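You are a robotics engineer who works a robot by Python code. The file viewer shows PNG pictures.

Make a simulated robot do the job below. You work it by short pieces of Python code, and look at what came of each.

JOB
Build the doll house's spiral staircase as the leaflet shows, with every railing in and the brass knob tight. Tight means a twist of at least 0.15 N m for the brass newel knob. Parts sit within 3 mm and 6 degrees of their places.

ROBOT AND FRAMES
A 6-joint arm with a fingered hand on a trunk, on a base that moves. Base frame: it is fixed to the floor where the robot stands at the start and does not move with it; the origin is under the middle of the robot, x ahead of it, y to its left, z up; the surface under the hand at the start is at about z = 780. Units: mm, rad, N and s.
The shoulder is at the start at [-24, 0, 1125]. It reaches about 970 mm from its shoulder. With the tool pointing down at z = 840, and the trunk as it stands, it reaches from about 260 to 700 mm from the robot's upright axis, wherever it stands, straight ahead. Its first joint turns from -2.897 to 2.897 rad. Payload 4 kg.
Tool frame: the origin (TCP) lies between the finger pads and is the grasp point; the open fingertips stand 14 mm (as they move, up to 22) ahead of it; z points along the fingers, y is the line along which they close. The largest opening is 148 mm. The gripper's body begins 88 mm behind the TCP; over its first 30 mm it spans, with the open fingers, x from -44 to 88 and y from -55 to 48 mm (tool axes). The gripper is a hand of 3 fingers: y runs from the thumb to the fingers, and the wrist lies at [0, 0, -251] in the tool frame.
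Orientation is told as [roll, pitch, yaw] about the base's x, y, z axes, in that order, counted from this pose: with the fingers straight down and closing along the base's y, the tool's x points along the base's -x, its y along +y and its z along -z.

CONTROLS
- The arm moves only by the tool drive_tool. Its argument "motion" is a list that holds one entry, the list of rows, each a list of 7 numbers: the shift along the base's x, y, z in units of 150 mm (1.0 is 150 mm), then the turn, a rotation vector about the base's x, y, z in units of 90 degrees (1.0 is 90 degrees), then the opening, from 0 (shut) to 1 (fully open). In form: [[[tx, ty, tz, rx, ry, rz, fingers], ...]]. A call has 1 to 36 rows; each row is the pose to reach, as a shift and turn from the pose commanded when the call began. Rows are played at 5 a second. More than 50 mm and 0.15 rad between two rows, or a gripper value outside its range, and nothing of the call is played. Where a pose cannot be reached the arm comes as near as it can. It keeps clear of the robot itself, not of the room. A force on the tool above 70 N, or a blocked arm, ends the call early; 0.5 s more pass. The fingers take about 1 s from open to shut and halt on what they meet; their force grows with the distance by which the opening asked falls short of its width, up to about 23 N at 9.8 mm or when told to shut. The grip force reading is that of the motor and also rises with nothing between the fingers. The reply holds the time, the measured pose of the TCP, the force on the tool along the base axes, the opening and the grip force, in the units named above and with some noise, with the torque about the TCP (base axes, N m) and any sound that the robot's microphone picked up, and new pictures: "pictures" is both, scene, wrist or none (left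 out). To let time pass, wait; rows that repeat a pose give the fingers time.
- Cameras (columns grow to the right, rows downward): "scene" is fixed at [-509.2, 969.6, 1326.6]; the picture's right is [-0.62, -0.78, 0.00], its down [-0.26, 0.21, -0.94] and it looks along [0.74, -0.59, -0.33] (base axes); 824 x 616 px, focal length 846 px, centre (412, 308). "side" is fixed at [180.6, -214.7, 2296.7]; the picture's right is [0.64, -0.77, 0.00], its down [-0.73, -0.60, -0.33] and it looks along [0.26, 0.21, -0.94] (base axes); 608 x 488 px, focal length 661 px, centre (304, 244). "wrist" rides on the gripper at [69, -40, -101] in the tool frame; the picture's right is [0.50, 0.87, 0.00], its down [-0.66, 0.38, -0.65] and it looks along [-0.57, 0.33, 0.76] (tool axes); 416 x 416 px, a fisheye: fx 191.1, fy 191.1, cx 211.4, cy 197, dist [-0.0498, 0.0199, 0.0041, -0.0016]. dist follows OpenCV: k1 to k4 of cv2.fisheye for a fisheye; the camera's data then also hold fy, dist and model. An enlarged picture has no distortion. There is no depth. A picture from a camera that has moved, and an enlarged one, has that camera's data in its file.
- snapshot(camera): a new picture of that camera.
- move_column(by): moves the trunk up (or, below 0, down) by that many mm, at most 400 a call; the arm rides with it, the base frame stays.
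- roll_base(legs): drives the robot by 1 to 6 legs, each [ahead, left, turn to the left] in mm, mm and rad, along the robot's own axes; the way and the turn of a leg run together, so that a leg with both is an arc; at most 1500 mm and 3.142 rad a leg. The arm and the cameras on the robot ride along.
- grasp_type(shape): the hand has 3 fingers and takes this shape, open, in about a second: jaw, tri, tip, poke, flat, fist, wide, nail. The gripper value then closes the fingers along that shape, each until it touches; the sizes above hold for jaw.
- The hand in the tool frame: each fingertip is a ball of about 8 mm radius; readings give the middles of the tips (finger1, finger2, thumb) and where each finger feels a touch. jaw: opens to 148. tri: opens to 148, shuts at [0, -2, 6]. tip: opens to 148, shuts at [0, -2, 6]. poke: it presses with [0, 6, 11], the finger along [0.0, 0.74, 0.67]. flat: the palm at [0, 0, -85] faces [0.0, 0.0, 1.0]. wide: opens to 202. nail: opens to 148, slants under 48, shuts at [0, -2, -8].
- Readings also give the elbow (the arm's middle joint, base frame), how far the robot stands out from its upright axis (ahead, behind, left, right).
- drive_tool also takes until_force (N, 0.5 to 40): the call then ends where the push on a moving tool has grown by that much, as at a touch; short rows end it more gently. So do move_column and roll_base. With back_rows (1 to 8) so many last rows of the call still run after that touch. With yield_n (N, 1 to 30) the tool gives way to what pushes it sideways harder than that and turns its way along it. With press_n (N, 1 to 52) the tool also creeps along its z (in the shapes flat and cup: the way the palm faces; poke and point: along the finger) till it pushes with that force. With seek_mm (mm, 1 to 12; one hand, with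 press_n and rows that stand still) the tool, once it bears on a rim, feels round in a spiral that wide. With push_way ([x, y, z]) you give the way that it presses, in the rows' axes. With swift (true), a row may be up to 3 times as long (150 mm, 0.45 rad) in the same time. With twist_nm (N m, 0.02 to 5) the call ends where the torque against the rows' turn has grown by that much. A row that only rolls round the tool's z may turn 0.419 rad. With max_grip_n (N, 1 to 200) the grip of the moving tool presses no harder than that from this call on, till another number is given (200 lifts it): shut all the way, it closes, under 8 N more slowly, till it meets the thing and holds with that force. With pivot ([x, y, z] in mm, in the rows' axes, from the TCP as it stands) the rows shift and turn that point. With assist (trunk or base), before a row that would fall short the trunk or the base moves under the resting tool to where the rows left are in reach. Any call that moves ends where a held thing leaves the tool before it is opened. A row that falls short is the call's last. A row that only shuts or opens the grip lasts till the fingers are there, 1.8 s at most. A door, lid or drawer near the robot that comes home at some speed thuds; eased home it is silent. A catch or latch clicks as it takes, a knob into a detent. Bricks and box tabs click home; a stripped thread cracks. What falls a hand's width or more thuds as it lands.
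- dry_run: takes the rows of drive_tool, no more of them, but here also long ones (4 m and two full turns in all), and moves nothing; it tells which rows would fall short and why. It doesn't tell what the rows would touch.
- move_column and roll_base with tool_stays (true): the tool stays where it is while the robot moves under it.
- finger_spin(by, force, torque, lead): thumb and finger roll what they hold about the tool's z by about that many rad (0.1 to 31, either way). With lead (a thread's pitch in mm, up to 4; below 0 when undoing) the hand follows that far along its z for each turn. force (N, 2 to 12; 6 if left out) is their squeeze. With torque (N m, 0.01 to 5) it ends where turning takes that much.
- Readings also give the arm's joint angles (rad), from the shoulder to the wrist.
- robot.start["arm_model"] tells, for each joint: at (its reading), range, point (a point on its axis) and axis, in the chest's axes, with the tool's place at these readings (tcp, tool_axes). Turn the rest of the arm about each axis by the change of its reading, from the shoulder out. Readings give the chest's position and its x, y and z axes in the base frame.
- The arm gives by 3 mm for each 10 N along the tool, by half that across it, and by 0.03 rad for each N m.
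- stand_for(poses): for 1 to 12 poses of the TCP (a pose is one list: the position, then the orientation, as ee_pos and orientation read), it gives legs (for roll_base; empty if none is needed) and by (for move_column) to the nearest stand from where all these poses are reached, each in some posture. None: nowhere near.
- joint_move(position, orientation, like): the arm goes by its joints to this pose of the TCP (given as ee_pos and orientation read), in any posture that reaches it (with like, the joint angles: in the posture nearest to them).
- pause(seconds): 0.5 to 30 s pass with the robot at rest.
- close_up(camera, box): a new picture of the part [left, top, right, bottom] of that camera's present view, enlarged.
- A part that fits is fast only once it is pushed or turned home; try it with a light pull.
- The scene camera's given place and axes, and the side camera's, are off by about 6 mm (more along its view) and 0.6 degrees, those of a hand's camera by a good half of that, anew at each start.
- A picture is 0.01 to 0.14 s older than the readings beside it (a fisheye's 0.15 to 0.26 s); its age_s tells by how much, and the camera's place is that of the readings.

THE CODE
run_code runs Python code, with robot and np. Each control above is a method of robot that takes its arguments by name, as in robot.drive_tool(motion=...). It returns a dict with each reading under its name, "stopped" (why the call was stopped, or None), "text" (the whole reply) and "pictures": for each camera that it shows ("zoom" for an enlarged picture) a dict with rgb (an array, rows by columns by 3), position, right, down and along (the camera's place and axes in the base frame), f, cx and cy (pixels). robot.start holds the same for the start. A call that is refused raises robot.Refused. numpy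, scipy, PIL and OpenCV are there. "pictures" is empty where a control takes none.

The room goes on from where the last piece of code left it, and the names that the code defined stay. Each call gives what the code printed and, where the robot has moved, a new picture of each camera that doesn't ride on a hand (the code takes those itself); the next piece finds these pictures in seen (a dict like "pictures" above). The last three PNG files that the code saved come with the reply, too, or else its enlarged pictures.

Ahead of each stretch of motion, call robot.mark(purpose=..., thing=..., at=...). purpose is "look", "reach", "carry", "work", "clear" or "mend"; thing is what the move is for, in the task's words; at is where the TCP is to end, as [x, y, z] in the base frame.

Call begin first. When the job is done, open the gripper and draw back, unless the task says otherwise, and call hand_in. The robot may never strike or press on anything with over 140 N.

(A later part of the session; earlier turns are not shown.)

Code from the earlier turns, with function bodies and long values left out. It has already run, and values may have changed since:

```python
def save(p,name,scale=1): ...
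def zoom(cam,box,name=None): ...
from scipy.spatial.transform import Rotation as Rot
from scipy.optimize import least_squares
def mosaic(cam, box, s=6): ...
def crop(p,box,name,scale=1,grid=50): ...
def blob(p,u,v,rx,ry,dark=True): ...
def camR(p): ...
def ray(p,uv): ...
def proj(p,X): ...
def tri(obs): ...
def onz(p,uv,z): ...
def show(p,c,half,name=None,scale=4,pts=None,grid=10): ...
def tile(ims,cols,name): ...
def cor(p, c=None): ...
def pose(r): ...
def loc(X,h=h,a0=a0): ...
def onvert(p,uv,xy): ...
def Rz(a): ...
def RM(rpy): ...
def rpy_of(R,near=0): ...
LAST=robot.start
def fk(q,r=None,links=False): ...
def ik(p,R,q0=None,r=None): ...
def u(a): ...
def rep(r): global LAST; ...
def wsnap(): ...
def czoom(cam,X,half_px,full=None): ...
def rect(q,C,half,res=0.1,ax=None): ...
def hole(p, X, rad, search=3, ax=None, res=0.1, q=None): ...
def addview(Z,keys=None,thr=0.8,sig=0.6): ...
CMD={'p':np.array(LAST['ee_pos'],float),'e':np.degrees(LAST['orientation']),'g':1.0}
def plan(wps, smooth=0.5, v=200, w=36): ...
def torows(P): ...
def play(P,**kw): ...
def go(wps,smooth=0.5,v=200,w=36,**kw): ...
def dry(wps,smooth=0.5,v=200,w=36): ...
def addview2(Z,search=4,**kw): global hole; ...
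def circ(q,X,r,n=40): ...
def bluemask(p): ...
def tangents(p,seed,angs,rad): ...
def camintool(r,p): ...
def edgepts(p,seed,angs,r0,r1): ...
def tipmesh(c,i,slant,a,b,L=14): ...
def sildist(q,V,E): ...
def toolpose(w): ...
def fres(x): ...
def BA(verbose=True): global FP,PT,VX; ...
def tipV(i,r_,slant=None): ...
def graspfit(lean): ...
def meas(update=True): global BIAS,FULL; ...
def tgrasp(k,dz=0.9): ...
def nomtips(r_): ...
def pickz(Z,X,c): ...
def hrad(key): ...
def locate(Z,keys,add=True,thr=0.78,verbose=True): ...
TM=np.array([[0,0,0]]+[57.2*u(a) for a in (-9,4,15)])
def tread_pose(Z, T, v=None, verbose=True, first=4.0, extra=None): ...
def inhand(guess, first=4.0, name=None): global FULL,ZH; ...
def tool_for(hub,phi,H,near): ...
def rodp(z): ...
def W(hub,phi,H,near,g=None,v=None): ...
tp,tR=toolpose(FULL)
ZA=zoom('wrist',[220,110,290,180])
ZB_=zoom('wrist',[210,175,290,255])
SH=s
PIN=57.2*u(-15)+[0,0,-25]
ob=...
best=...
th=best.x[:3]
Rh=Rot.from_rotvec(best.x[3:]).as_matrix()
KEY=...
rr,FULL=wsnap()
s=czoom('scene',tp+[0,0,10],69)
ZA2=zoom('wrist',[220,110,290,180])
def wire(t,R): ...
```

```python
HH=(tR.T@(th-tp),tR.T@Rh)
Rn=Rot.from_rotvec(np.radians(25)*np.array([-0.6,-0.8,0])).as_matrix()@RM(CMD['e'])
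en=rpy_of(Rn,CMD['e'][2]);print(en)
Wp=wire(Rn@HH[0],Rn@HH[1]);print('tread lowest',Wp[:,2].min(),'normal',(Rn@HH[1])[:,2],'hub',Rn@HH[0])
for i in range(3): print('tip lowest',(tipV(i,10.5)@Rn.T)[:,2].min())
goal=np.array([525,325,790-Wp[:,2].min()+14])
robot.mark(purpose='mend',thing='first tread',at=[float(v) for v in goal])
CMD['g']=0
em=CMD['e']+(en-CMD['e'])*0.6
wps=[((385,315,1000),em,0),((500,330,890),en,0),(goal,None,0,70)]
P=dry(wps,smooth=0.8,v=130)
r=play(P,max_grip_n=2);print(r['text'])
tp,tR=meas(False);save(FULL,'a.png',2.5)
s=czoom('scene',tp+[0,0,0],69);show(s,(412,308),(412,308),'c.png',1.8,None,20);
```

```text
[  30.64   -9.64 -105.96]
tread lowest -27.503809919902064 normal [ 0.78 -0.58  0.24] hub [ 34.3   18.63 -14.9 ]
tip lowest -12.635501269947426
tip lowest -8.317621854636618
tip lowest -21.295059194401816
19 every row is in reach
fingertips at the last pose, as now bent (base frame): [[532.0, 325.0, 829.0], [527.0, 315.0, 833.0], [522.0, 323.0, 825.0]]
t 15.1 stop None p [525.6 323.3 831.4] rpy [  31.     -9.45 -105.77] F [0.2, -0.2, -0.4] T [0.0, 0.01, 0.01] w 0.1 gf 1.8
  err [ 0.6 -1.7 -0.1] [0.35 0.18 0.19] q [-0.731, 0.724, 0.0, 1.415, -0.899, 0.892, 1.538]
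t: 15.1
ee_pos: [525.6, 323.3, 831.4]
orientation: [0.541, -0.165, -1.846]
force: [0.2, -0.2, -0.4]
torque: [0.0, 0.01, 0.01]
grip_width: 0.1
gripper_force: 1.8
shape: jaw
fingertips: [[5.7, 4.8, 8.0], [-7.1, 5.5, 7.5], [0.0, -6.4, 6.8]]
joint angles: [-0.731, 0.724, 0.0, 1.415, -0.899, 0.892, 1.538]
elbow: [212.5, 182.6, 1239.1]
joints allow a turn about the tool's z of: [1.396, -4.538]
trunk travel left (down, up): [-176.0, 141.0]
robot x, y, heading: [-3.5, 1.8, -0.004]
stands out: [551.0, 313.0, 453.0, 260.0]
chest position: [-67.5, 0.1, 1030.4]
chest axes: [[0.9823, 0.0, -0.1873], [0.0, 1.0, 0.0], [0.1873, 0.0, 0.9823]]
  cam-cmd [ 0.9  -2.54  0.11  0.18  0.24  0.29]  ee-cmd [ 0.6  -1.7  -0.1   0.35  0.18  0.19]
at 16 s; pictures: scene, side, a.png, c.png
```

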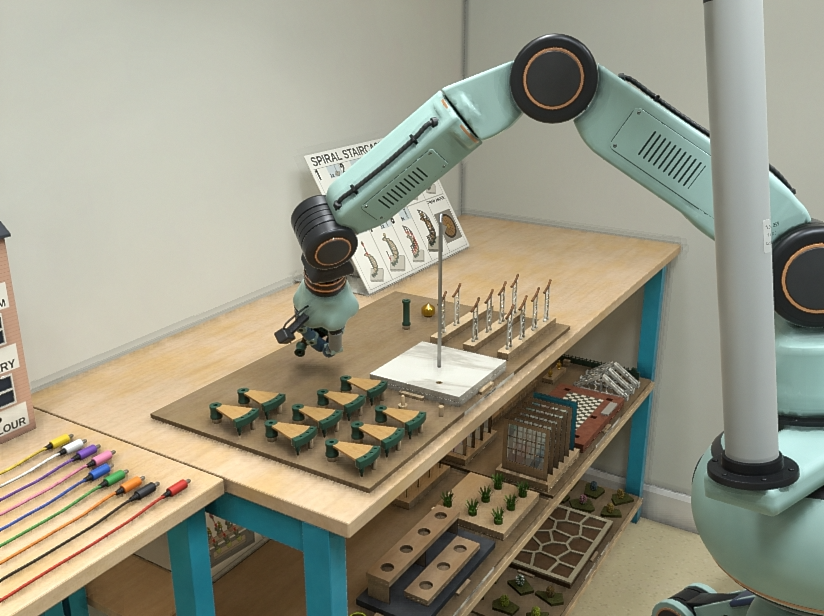

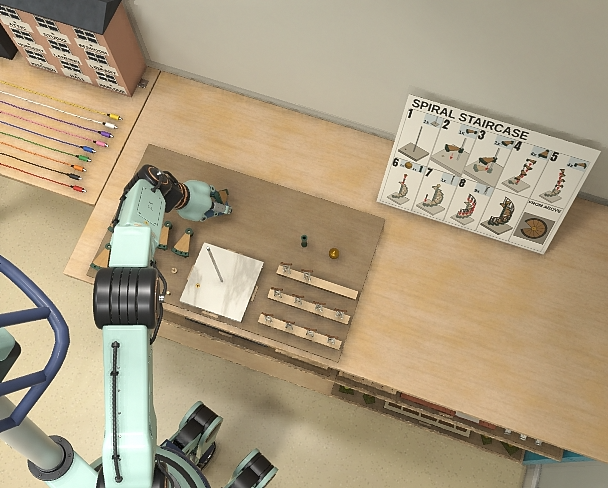

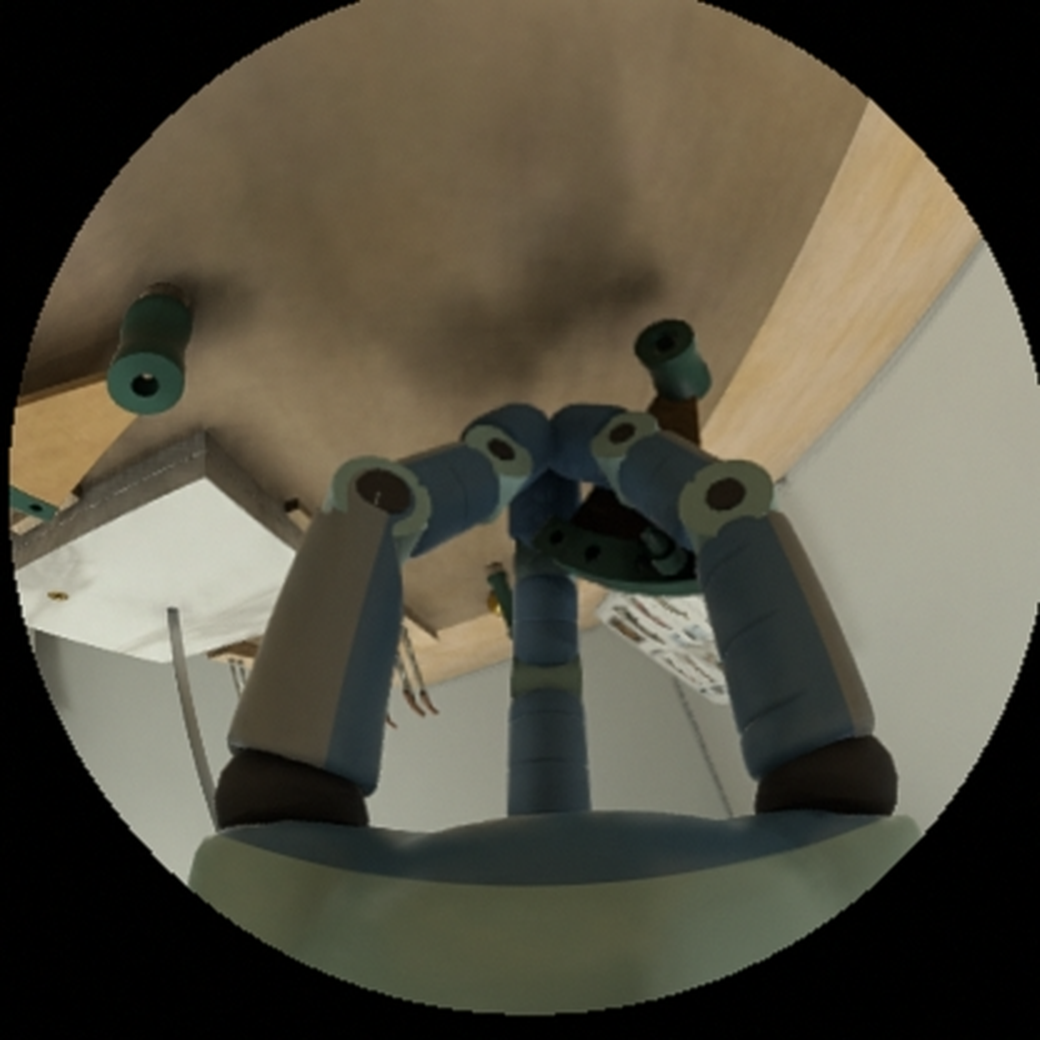

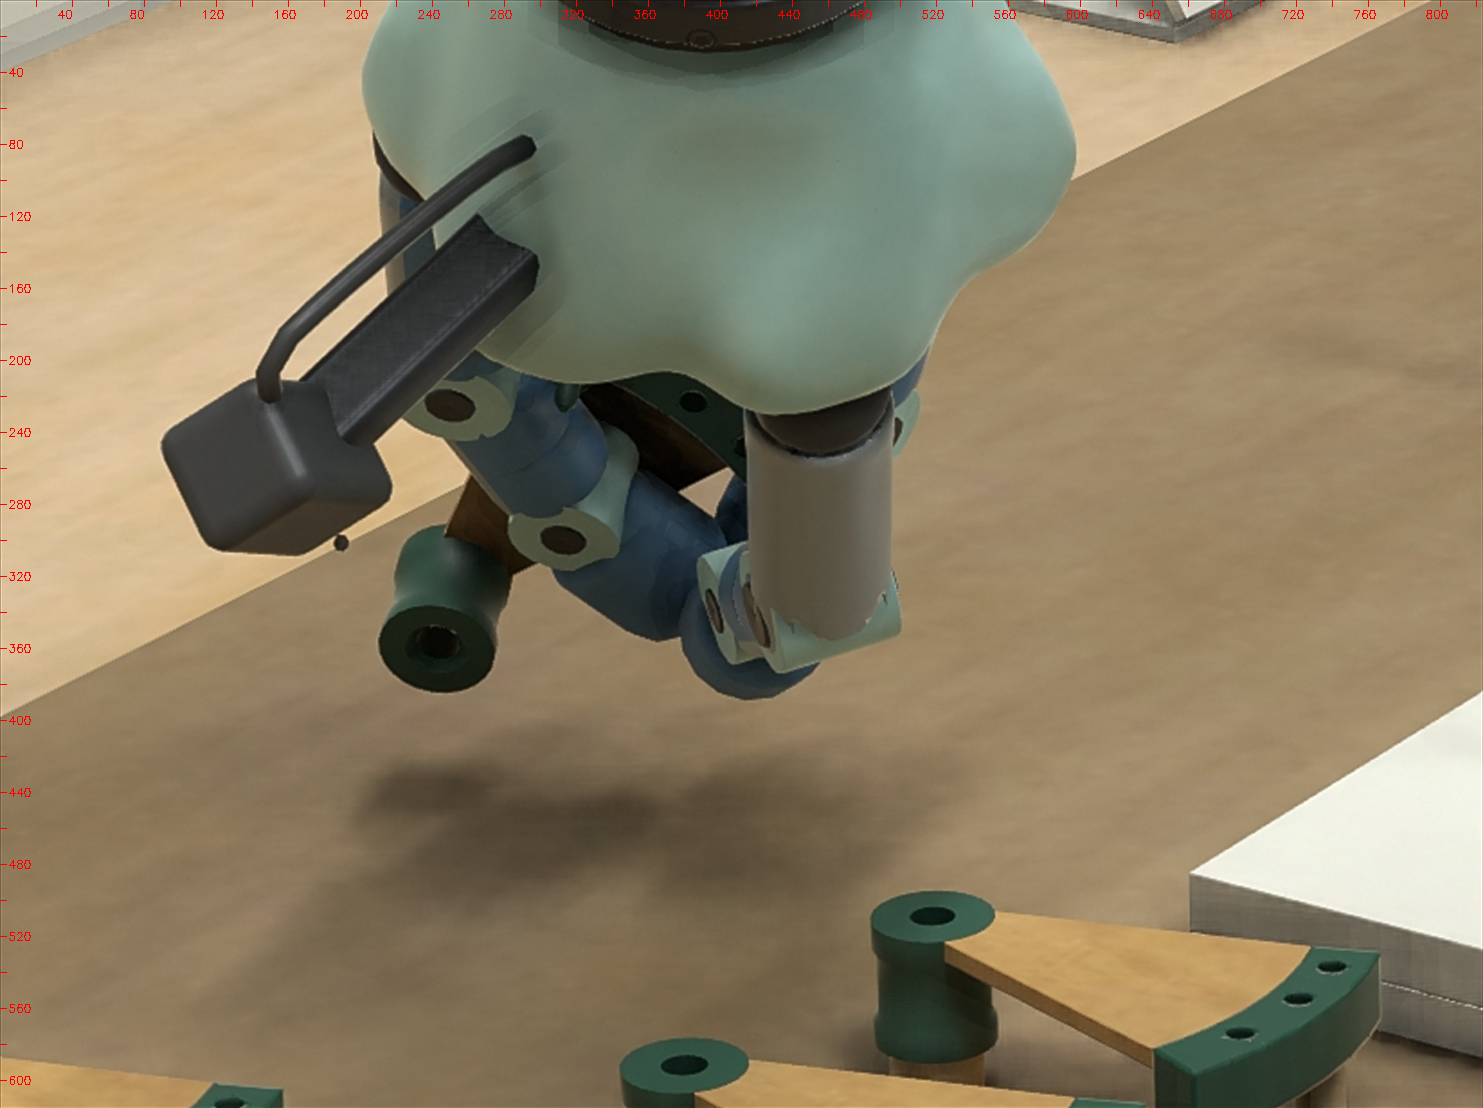

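```python
ZA=zoom('wrist',[230,105,300,175]);ZA['cam']='wrist';ZB_=zoom('wrist',[210,175,290,255]);ZB_['cam']='wrist'
t1=czoom('side',tp+[20,0,0],50.6)
tile([show(ZA,(208,208),208,None,1.5,None,20),show(ZB_,(208,208),208,None,1.5,None,20),show(t1,(304,244),208,None,1.5,None,20)],3,'a.png')
SH=s
```

```text
at 18 s; pictures: a.png
```

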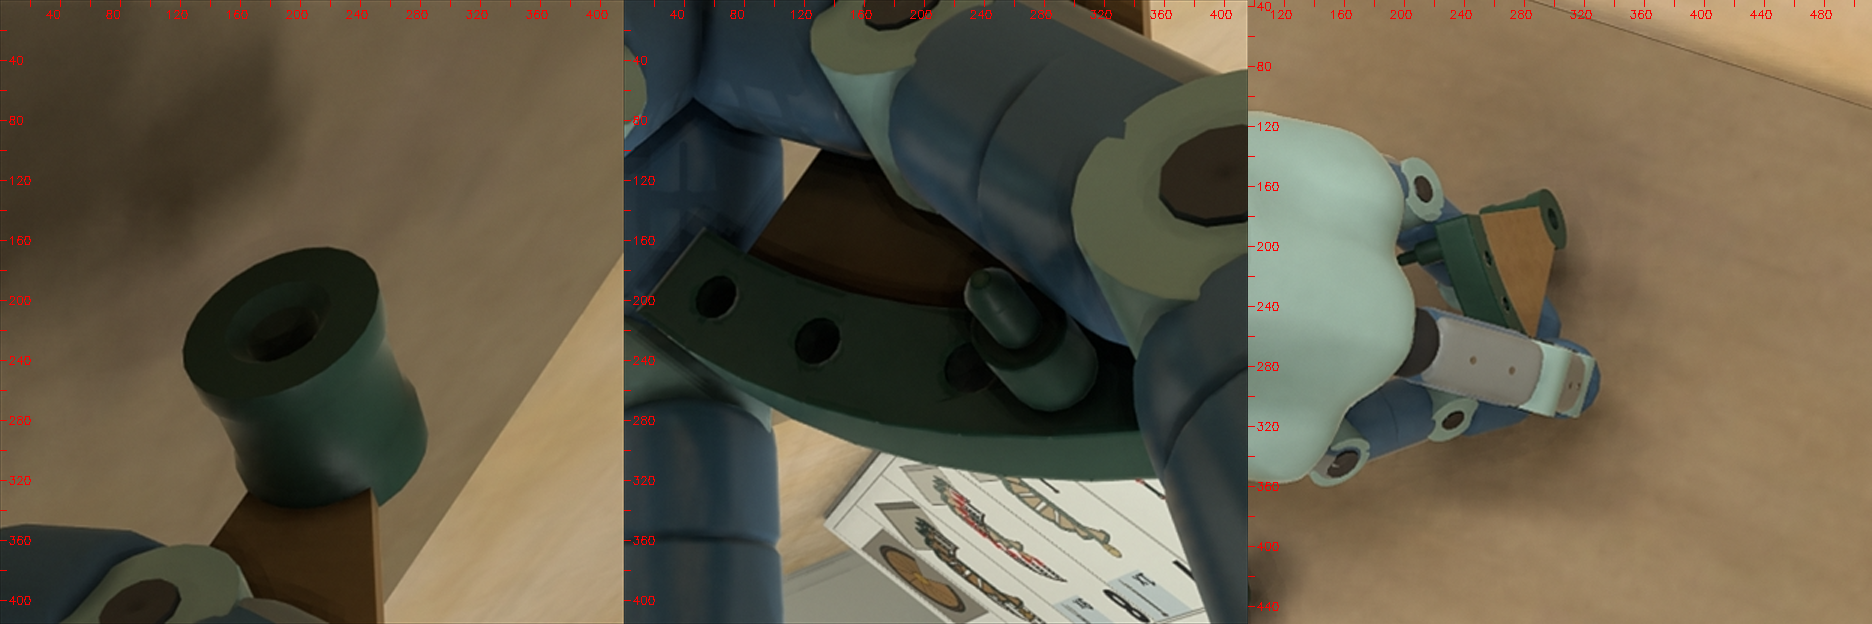

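```python
ob=[(ZA,(187,214.5),[0,0,-18]),(ZB_,(62,197.5),TM[3]+[0,0,-9]),(ZB_,(128.5,227.5),TM[2]+[0,0,-9]),(ZB_,(238,187),PIN),(ZB_,(284,240),PIN+[0,0,16]),
    (t1,(299.5,181),[0,0,0]),(t1,(256.5,208),TM[1]),(t1,(267.5,238.5),TM[2])]
def fitpose(ob,t0,R0_):
    f=lambda x:np.concatenate([proj(cor(p_),x[:3]+Rot.from_rotvec(x[3:]).apply(X))-uv for p_,uv,X in ob])
    b=least_squares(f,np.r_[t0,Rot.from_matrix(R0_).as_rotvec()],loss='soft_l1');print(b.fun);return b.x[:3],Rot.from_rotvec(b.x[3:]).as_matrix()
tp,tR=toolpose(ZA)
th,Rh=fitpose(ob,tp+tR@HH[0],tR@HH[1]);print(th,'\n',Rh,tp,rpy_of(tR))
for k,X in KEY.items(): print(k,th+Rh@np.array(X),tR.T@(th+Rh@np.array(X)-tp))
print('lowest',wire(th,Rh)[:,2].min())
for rr_ in (7,15,25,35): print(rr_,[(tp+tipV(i,rr_)@tR.T)[:,2].min().round(1) for i in range(3)],[Rh.T@(tp+tR@t_-th) for t_ in nomtips(rr_)])
```

```text
[ 0.18 -0.39 -0.26 -0.16  0.71  0.16 -0.54 -0.96  1.18  8.54  0.06  2.45  0.18  2.76  0.51  2.77]
[566.71 344.59 823.23] 
 [[-0.61 -0.36  0.7 ]
 [-0.33 -0.69 -0.64]
 [ 0.72 -0.62  0.31]] [525.76 322.51 831.79] [  30.83   -9.38 -105.64]
hubtop [566.71 344.59 823.23] [33.27 27.12 19.89]
hubbot [554.04 356.1  817.68] [41.74 11.81 15.68]
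pin [520.52 352.67 864.43] [ 21.94   7.49 -38.27]
c- [539.16 340.96 878.65] [ 13.47  32.29 -38.63]
c+ [523.27 310.09 850.92] [-15.57   9.44 -13.95]
c+b [516.93 315.85 848.15] [-11.34   1.78 -16.06]
i- [543.38 341.52 870.16] [ 16.5   31.5  -29.66]
i+ [529.93 315.38 846.68] [-8.09 12.15 -8.77]
cg [545.41 338.24 842.51] [18.42 19.73 -4.42]
lowest 809.6154906578104
7 [np.float64(818.8), np.float64(822.1), np.float64(812.2)] [array([ 29.69,  22.27, -10.53]), array([36.88, 30.19, -4.83]), array([ 34.42,  31.63, -16.61])]
15 [np.float64(819.8), np.float64(825.2), np.float64(808.2)] [array([ 25.15,  15.68, -10.39]), array([40.56, 32.66,  1.83]), array([ 35.29,  35.74, -23.42])]
25 [np.float64(821.0), np.float64(829.2), np.float64(803.3)] [array([ 19.48,   7.45, -10.21]), array([45.15, 35.75, 10.16]), array([ 36.37,  40.89, -31.93])]
35 [np.float64(822.1), np.float64(833.2), np.float64(798.3)] [array([ 13.8 ,  -0.78, -10.03]), array([49.75, 38.84, 18.49]), array([ 37.45,  46.03, -40.43])]
at 18 s; pictures: none, as the robot has not moved
```

```python
av=np.array([-0.74,0.67,0]);bv=np.array([-0.67,-0.74,0]);Ft=np.array([2,17,-22.])
Rc=RM(CMD['e']);off=tp-CMD['p'];F0=tp+tR@Ft
def lay(ang,da,clear,r_=7):
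    R=Rot.from_rotvec(np.radians(ang)*bv).as_matrix()@Rc
    p=F0+da*av-R@Ft
    low=min((tipV(i,r_)@R.T)[:,2].min() for i in range(3))
    p[2]=790+clear-low
    print(ang,da,p,'fork z',(p+R@Ft)[2]-790,rpy_of(R,-105))
    return p-off,rpy_of(R,-105)
w1=lay(0,0,2.5);w2=lay(-6,10,2.5);w3=lay(-15,20,2.5)
r=go([w1+(0,30),w2+(0,20),w3+(0,20)],w=12,until_force=6)
tp,tR=meas(False)
s=czoom('scene',tp+[10,10,0],69);t1=czoom('side',tp+[20,0,0],50.6)
show(s,(412,308),(412,308),'c.png',1.5,None,20);tile([show(t1,(304,244),208,None,2,None,20),show(FULL,(230,190),104,None,4,None,10)],2,'a.png')
```

```text
0 0 [525.61 322.44 812.07] fork z 48.93909691879526 [  30.64   -9.64 -105.96]
-6 10 [516.13 331.02 811.47] fork z 48.17212828730635 [  25.23   -6.95 -105.18]
-15 20 [505.67 340.5  810.33] fork z 46.24294013651206 [  17.22   -2.82 -104.49]
t 23.3 stop None p [505.  341.6 810.9] rpy [  17.36   -2.52 -104.22] F [0.4, -0.4, -0.1] T [0.01, -0.03, 0.0] w 0.1 gf 2.2
  err [ 0.09 -1.39  0.86] [0.14 0.3  0.27] q [-0.677, 0.717, 0.0, 1.389, -0.541, 0.806, 1.267]
  cam-cmd [ 0.42 -2.17  1.66  0.14  0.27  0.14]  ee-cmd [ 0.09 -1.39  0.86  0.14  0.3   0.27]
at 24 s; pictures: scene, side, c.png, a.png
```

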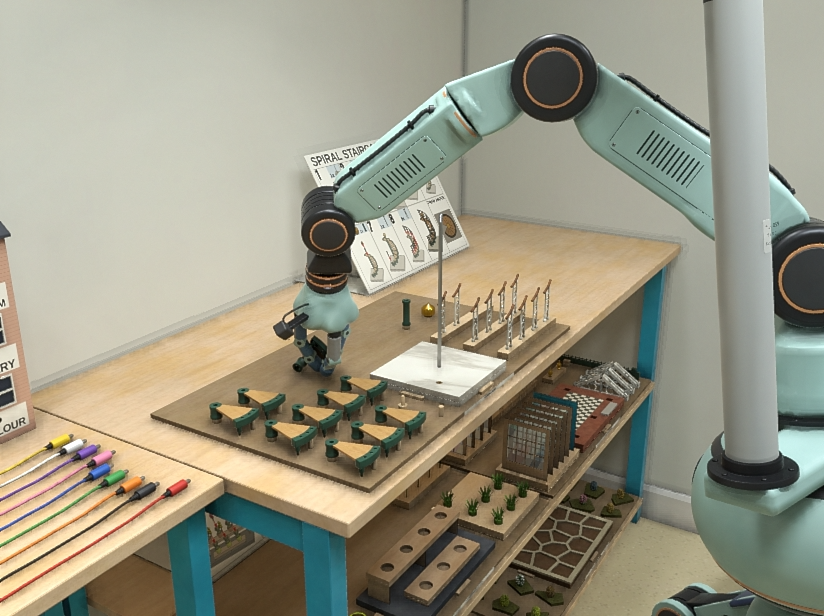

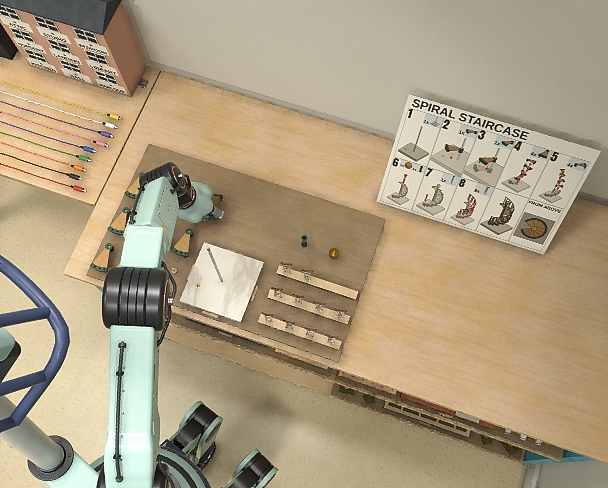

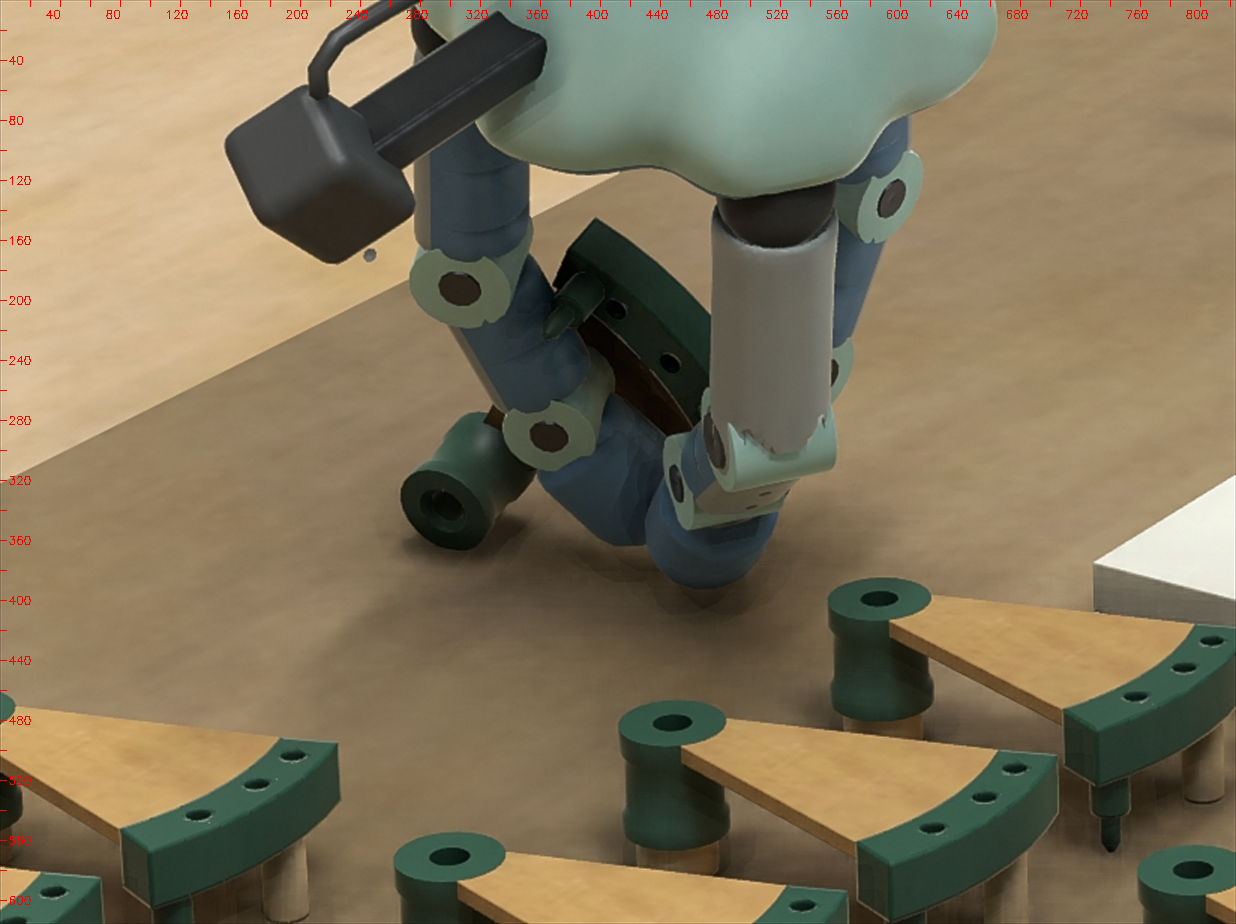

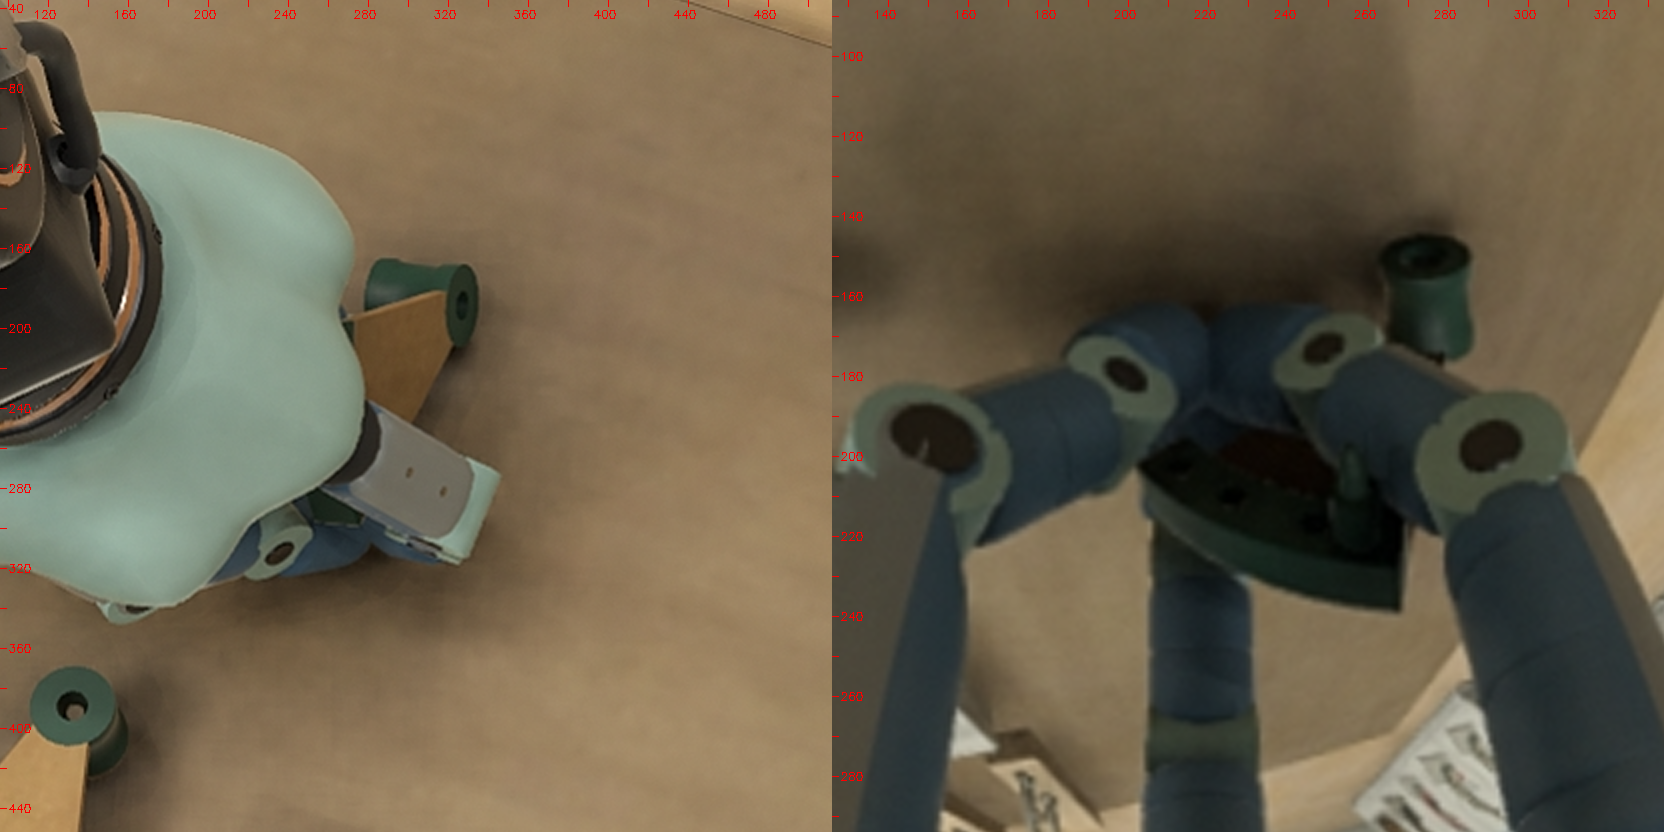

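```python
ob=[(s,(294,336),[0,0,-18]),(s,(365,224.5),PIN),(s,(411,206.5),TM[1]+[0,0,-9]),(s,(447,241.5),TM[2]+[0,0,-9]),(s,(397.5,145.5),62*u(-21)),(t1,(327,188.5),[0,0,0]),
    (FULL,(274.5,150),[0,0,-18]),(FULL,(256,197.5),PIN),(FULL,(226.3,210),TM[2]+[0,0,-9]),(FULL,(213,202.3),TM[3]+[0,0,-9])]
th,Rh=fitpose(ob,th+[0,0,-20],Rh);print(th,'\n',Rh,tp,rpy_of(tR))
for k,X in KEY.items(): print(k,th+Rh@np.array(X),tR.T@(th+Rh@np.array(X)-tp))
print('lowest',wire(th,Rh)[:,2].min())
for rr_ in (7,15,25,35): print(rr_,[(tp+tipV(i,rr_)@tR.T)[:,2].min().round(1) for i in range(3)],[Rh.T@(tp+tR@t_-th) for t_ in nomtips(rr_)])
```

```text
[ 1.42  0.21 -1.92  0.67  1.79 -1.6   1.37 -0.14  0.57 -0.69 -0.78 -0.7   1.01 -1.49  0.38 -3.61  0.84 -1.66  1.25 -1.72]
[551.56 353.65 803.35] 
 [[-0.76 -0.48  0.45]
 [-0.22 -0.45 -0.86]
 [ 0.62 -0.75  0.24]] [505.33 340.82 811.69] [  17.36   -2.56 -104.35]
hubtop [551.56 353.65 803.35] [24.23 37.55 19.35]
hubbot [543.51 369.17 799.09] [37.45 25.33 19.39]
pin [505.73 369.65 842.6 ] [ 26.62   3.13 -32.68]
c- [518.47 350.88 855.71] [ 11.02  23.07 -39.47]
c+ [497.2  330.67 822.34] [-12.32  -2.1  -11.25]
c+b [493.17 338.43 820.21] [ -5.71  -8.21 -11.23]
i- [523.54 351.3  847.69] [ 13.05  25.29 -30.46]
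i+ [505.53 334.19 819.43] [-6.72  3.97 -6.56]
cg [527.42 351.51 820.04] [15.44 20.59 -3.04]
lowest 790.8673903803042
7 [np.float64(798.3), np.float64(799.2), np.float64(793.8)] [array([33.96, 20.41, -9.73]), array([39.17, 26.78, -0.83]), array([ 41.48,  29.54, -12.41])]
15 [np.float64(799.3), np.float64(800.8), np.float64(791.5)] [array([ 29.11,  14.5 , -12.11]), array([40.28, 28.15,  6.97]), array([ 45.22,  34.07, -17.84])]
25 [np.float64(800.5), np.float64(802.8), np.float64(788.7)] [array([ 23.05,   7.12, -15.08]), array([41.67, 29.87, 16.73]), array([ 49.89,  39.74, -24.62])]
35 [np.float64(801.7), np.float64(804.7), np.float64(785.8)] [array([ 16.99,  -0.26, -18.04]), array([43.05, 31.58, 26.48]), array([ 54.57,  45.4 , -31.41])]
at 24 s; pictures: none, as the robot has not moved
```

```python
p0=CMD['p'].copy();e0=CMD['e'].copy()
P=np.array([np.r_[p0+[0,0,0.5*k],e0,g_] for k,g_ in enumerate([0.03,0.06,0.09,0.12,0.15])])
r=play(P);print(r['text'])
tp,tR=meas(False)
s=czoom('scene',tp+[10,10,0],69);t1=czoom('side',tp+[20,0,0],50.6)
show(s,(412,308),(412,308),'c.png',1.5,None,20);tile([show(t1,(304,244),208,None,2,None,20),show(FULL,(230,190),104,None,4,None,10)],2,'a.png')
```

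```text
t 28.1 stop None p [503.9 340.5 811.6] rpy [  17.19   -2.58 -104.39] F [-0.4, 0.3, 0.5] T [0.01, -0.01, 0.0] w 21.6 gf 0.0
  err [-1.01 -2.49 -0.44] [-0.03  0.25  0.1 ] q [-0.677, 0.714, 0.0, 1.395, -0.541, 0.805, 1.265]
t: 28.1
ee_pos: [503.9, 340.5, 811.6]
orientation: [0.3, -0.045, -1.822]
force: [-0.4, 0.3, 0.5]
torque: [0.01, -0.01, 0.0]
grip_width: 21.6
gripper_force: 0.0
shape: jaw
fingertips: [[16.0, 8.8, 6.4], [-16.3, 9.2, 5.7], [-0.9, -18.7, 5.5]]
joint angles: [-0.677, 0.714, 0.0, 1.395, -0.541, 0.805, 1.265]
elbow: [219.9, 168.1, 1239.1]
joints allow a turn about the tool's z of: [1.745, -4.189]
trunk travel left (down, up): [-176.0, 141.0]
robot x, y, heading: [-3.5, 1.8, -0.004]
stands out: [543.0, 313.0, 456.0, 260.0]
chest position: [-67.6, 0.0, 1030.4]
chest axes: [[0.9823, 0.0, -0.1873], [0.0, 1.0, 0.0001], [0.1873, -0.0001, 0.9823]]
  cam-cmd [-1.38 -1.96  0.07 -0.03  0.26  0.11]  ee-cmd [-1.01 -2.49 -0.44 -0.03  0.25  0.1 ]
at 28 s; pictures: scene, side, c.png, a.png
```

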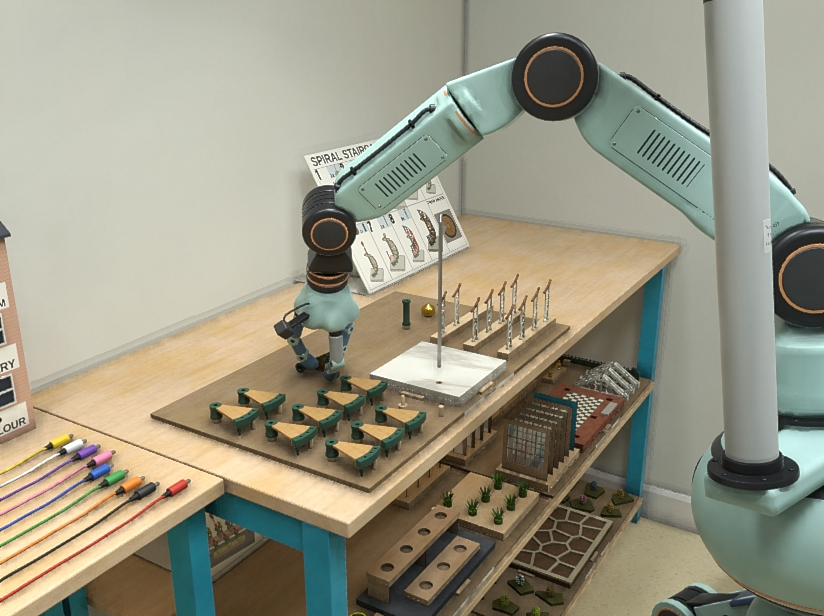

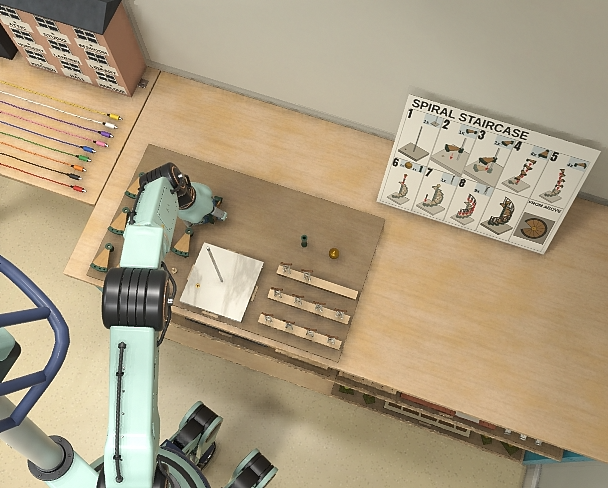

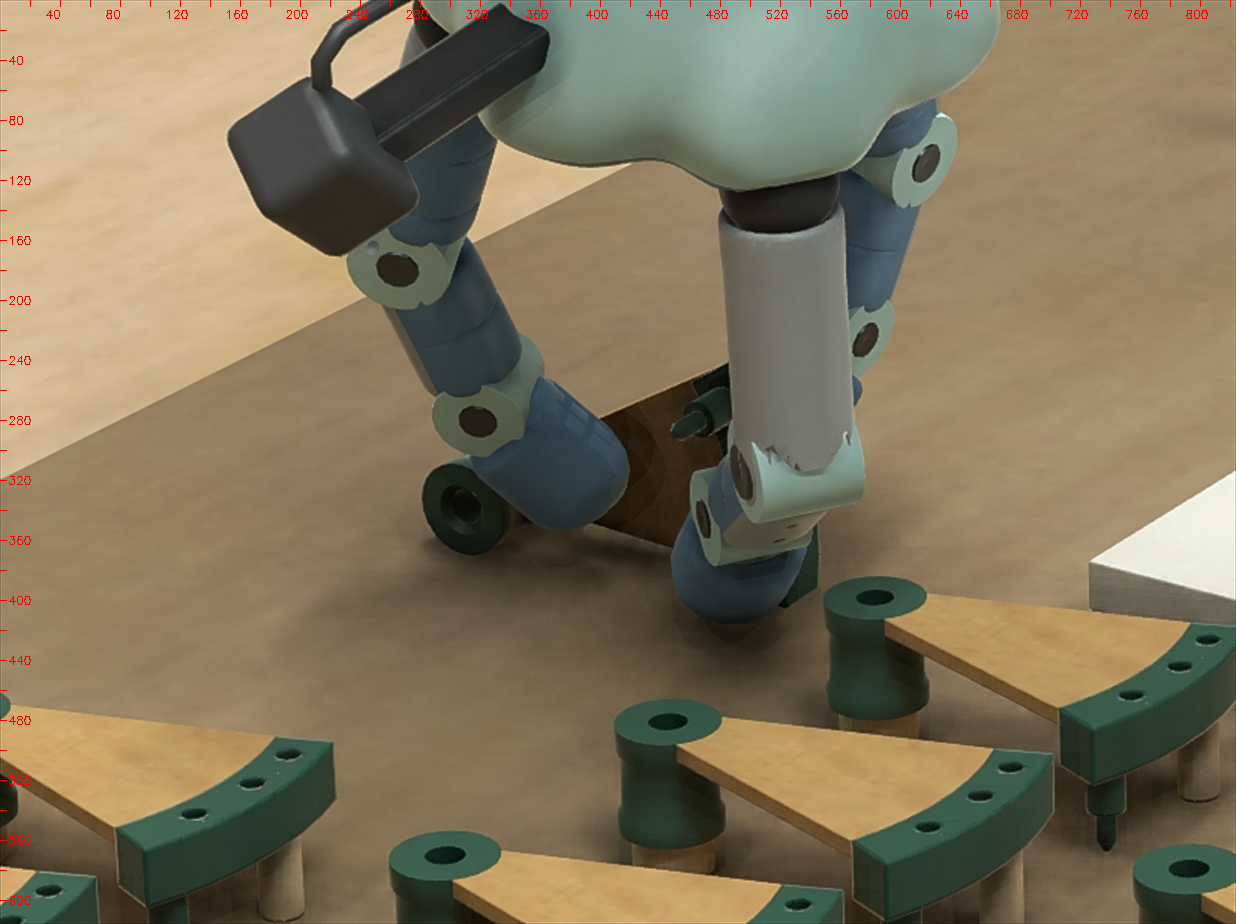

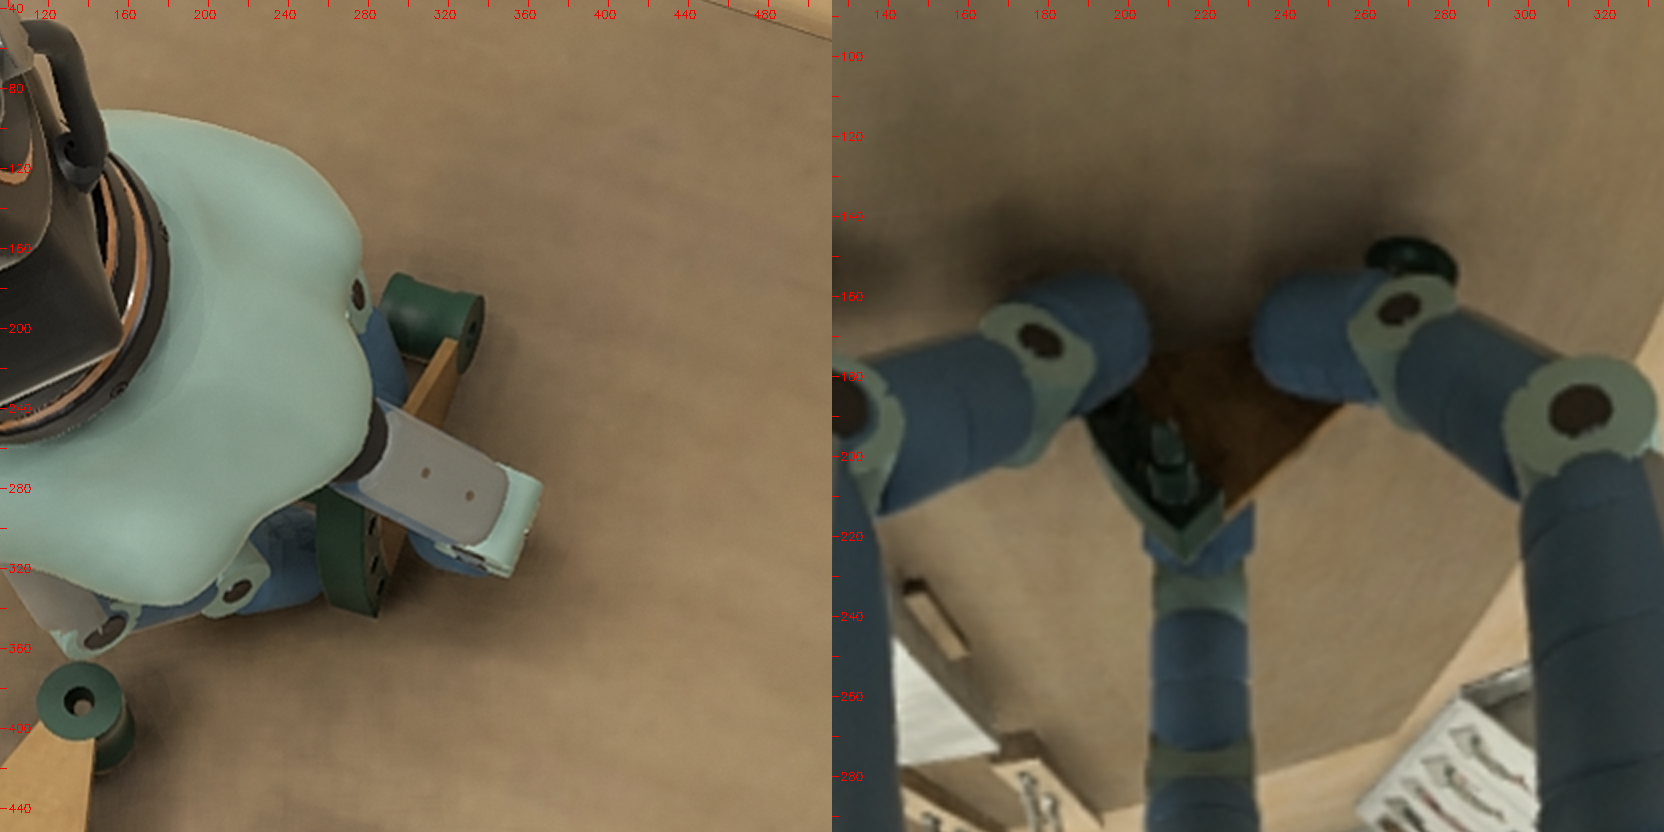

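```python
ob=[(s,(307.5,338.5),[0,0,-18]),(s,(447.5,288),PIN),(t1,(332,201),[0,0,0]),(t1,(282,298),TM[1]),(t1,(284.7,317),TM[2]),(t1,(286.5,330.5),TM[3]),(t1,(284.5,344),62*u(21)),
    (FULL,(209.7,192),PIN),(FULL,(215,227.5),62*u(-21))]
th,Rh=fitpose(ob,th+[0,0,-5],Rh@Rz(25));print(th,'\n',Rh,tp,rpy_of(tR))
for k,X in KEY.items(): print(k,th+Rh@np.array(X),tR.T@(th+Rh@np.array(X)-tp))
print('lowest',wire(th,Rh)[:,2].min())
for rr_ in (18.8,25,35,45): print(rr_,[(tp+tipV(i,rr_)@tR.T)[:,2].min().round(1) for i in range(3)],[Rh.T@(tp+tR@t_-th) for t_ in nomtips(rr_)],[(tp+tR@t_) for t_ in nomtips(rr_)])
```

```text
[ 0.28 -0.46  1.62 -0.08 -0.58  1.44  0.23 -0.2  -1.27  0.14 -0.13 -1.81  0.56  0.02  1.3  -2.33  1.74 -2.64]
[547.49 349.87 798.65] 
 [[-0.9  -0.21  0.39]
 [-0.38 -0.09 -0.92]
 [ 0.23 -0.97  0.  ]] [503.53 341.03 812.11] [  17.19   -2.56 -104.38]
hubtop [547.49 349.87 798.65] [20.06 34.86 23.95]
hubbot [540.45 366.44 798.64] [34.35 24.6  20.12]
pin [491.36 353.22 825.76] [  8.16 -10.01 -17.78]
c- [500.34 329.88 833.6 ] [-12.55   5.89 -20.11]
c+ [490.94 325.85 790.36] [-16.85 -14.71  19.03]
c+b [487.42 334.13 790.35] [ -9.71 -19.84  17.12]
i- [507.57 332.94 828.24] [ -7.55  10.33 -13.36]
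i+ [499.6  329.53 791.63] [-11.2   -7.11  19.78]
cg [519.56 343.45 805.32] [ 6.61 12.34 10.62]
lowest 790.1391155667607
18.8 [np.float64(800.2), np.float64(801.9), np.float64(790.9)] [array([ 27.1 ,  -3.55, -15.31]), array([46.65, -0.4 , 10.54]), array([ 56.01,  11.1 , -18.46])] [array([517.98, 353.98, 808.33]), array([509.9 , 322.47, 809.79]), array([487.76, 344.56, 800.73])]
25 [np.float64(800.9), np.float64(803.2), np.float64(789.2)] [array([ 21.77,  -5.51, -17.8 ]), array([47.77, -1.32, 16.57]), array([ 60.22,  13.97, -21.99])] [array([522.2 , 358.48, 809.01]), array([511.45, 316.58, 810.94]), array([482.  , 345.95, 798.9 ])]
35 [np.float64(802.1), np.float64(805.1), np.float64(786.3)] [array([ 13.18,  -8.66, -21.83]), array([49.58, -2.8 , 26.29]), array([ 67.  ,  18.6 , -27.69])] [array([528.99, 365.74, 810.1 ]), array([513.94, 307.07, 812.81]), array([472.71, 348.19, 795.95])]
45 [np.float64(803.2), np.float64(807.0), np.float64(783.5)] [array([  4.58, -11.82, -25.85]), array([51.39, -4.27, 36.01]), array([ 73.79,  23.24, -33.39])] [array([535.78, 372.99, 811.19]), array([516.44, 297.57, 814.67]), array([463.42, 350.44, 793.  ])]
at 28 s; pictures: none, as the robot has not moved
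```

```python
def gval(r_): return 2*(r_-8)/148
off=np.array([-0.7,-2.0,0.3])
ap=-Rh[:,2].copy();ap[2]=0;ap/=np.linalg.norm(ap)
e2=np.array([0,4,-100.])
R2=RM(e2);print([(R2@t_)[2] for t_ in nomtips(42)])
f2=th+Rh@np.array([54,-15,13.]);print(f2)
p2=f2-R2@nomtips(42)[1]
print('tips',[p2+R2@t_ for t_ in nomtips(42)],[p2+32*ap+R2@t_ for t_ in nomtips(42)])
wps=[(CMD['p']+[0,0,7],None,gval(35),15),(p2-off,e2,gval(42),40),(p2-off+32*ap,None,None,28)]
P=plan(wps,smooth=0.3,w=22);print(P)
# clearance of the tips to the tread's outline along the way
Wp=wire(th,Rh);Wp=np.r_[Wp,[th+Rh@(PIN+[0,0,k]) for k in range(16)]]
for s_ in P:
    R_=RM(s_[3:6]);r_=s_[6]*74+8;print([round(min(np.linalg.norm(Wp-(s_[:3]+off+R_@t_),axis=1)),1) for t_ in nomtips(r_)],[(s_[2]+off[2]+(tipV(i,r_)@R_.T)[:,2].min()).round(1) for i in range(3)])
```

```text
[np.float64(-3.547883816269871), np.float64(-8.622397596899987), np.float64(-6.085140706584928)]
[507.37 318.73 825.69]
tips [array([519.97, 390.2 , 830.77]), array([507.37, 318.73, 825.69]), array([451.63, 365.41, 828.23])] [array([507.47, 419.65, 830.77]), array([494.86, 348.19, 825.69]), array([439.12, 394.86, 828.23])]
[[ 504.91  342.99  813.05   17.22   -2.82 -104.49    0.18]
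 [ 504.91  342.99  815.75   17.22   -2.82 -104.49    0.26]
 [ 504.53  343.55  818.79   16.64   -2.59 -104.34    0.34]
 [ 502.6   346.41  822.1    13.7    -1.43 -103.57    0.38]
 [ 500.02  350.22  825.52    9.77    0.13 -102.55    0.41]
 [ 497.44  354.04  828.95    5.83    1.69 -101.52    0.43]
 [ 494.87  357.9   832.27    2.01    3.2  -100.52    0.45]
 [ 492.5   362.38  833.94    0.09    3.97 -100.02    0.46]
 [ 490.32  367.45  834.01    0.      4.   -100.      0.46]
 [ 488.16  372.56  834.01    0.      4.   -100.      0.46]
 [ 485.99  377.66  834.01    0.      4.   -100.      0.46]
 [ 483.82  382.77  834.01    0.      4.   -100.      0.46]
 [ 481.85  387.4   834.01    0.      4.   -100.      0.46]
 [ 481.11  389.15  834.01    0.      4.   -100.      0.46]]
[np.float64(16.8), np.float64(17.8), np.float64(11.2)] [np.float64(801.6), np.float64(803.8), np.float64(791.4)]
[np.float64(13.9), np.float64(21.1), np.float64(14.2)] [np.float64(805.0), np.float64(807.7), np.float64(792.4)]
[np.float64(13.6), np.float64(25.2), np.float64(19.3)] [np.float64(808.7), np.float64(811.6), np.float64(794.1)]
[np.float64(17.5), np.float64(24.6), np.float64(25.8)] [np.float64(812.0), np.float64(813.7), np.float64(798.5)]
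[np.float64(23.1), np.float64(21.7), np.float64(30.4)] [np.float64(815.1), np.float64(814.9), np.float64(804.4)]
[np.float64(29.3), np.float64(18.8), np.float64(33.9)] [np.float64(818.2), np.float64(816.0), np.float64(810.5)]
[np.float64(35.7), np.float64(15.8), np.float64(38.8)] [np.float64(821.2), np.float64(816.8), np.float64(816.6)]
[np.float64(41.2), np.float64(11.7), np.float64(43.5)] [np.float64(822.7), np.float64(817.2), np.float64(819.8)]
[np.float64(45.7), np.float64(7.5), np.float64(47.5)] [np.float64(822.7), np.float64(817.2), np.float64(820.0)]
[np.float64(50.5), np.float64(6.1), np.float64(51.7)] [np.float64(822.7), np.float64(817.2), np.float64(820.0)]
[np.float64(55.4), np.float64(3.7), np.float64(56.2)] [np.float64(822.7), np.float64(817.2), np.float64(820.0)]
[np.float64(60.4), np.float64(1.3), np.float64(60.8)] [np.float64(822.7), np.float64(817.2), np.float64(820.0)]
[np.float64(65.0), np.float64(1.3), np.float64(65.2)] [np.float64(822.7), np.float64(817.2), np.float64(820.0)]
[np.float64(66.7), np.float64(1.3), np.float64(66.8)] [np.float64(822.7), np.float64(817.2), np.float64(820.0)]
at 28 s; pictures: none, as the robot has not moved
```

```python
r=play(P)
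tp,tR=meas(False)
s=czoom('scene',th+[-25,10,10],69);t1=czoom('side',th+[-25,10,10],50.6)
show(s,(412,308),(412,308),'c.png',1.5,None,20);tile([show(t1,(304,244),208,None,2,None,20),show(FULL,(230,190),104,None,4,None,10)],2,'a.png')
```

```text
t 31.2 stop None p [481.9 387.  835.1] rpy [  0.29   4.35 -99.69] F [-0.1, 0.1, 0.2] T [0.01, 0.05, -0.01] w 66.9 gf 0.1
  err [ 0.79 -2.15  1.09] [0.29 0.35 0.31] q [-0.641, 0.747, 0.0, 1.21, -0.075, 0.979, 0.838]
  cam-cmd [-0.97 -2.39 -0.26  0.3   0.19  0.3 ]  ee-cmd [ 0.79 -2.15  1.09  0.29  0.35  0.31]
at 31 s; pictures: scene, side, c.png, a.png
```

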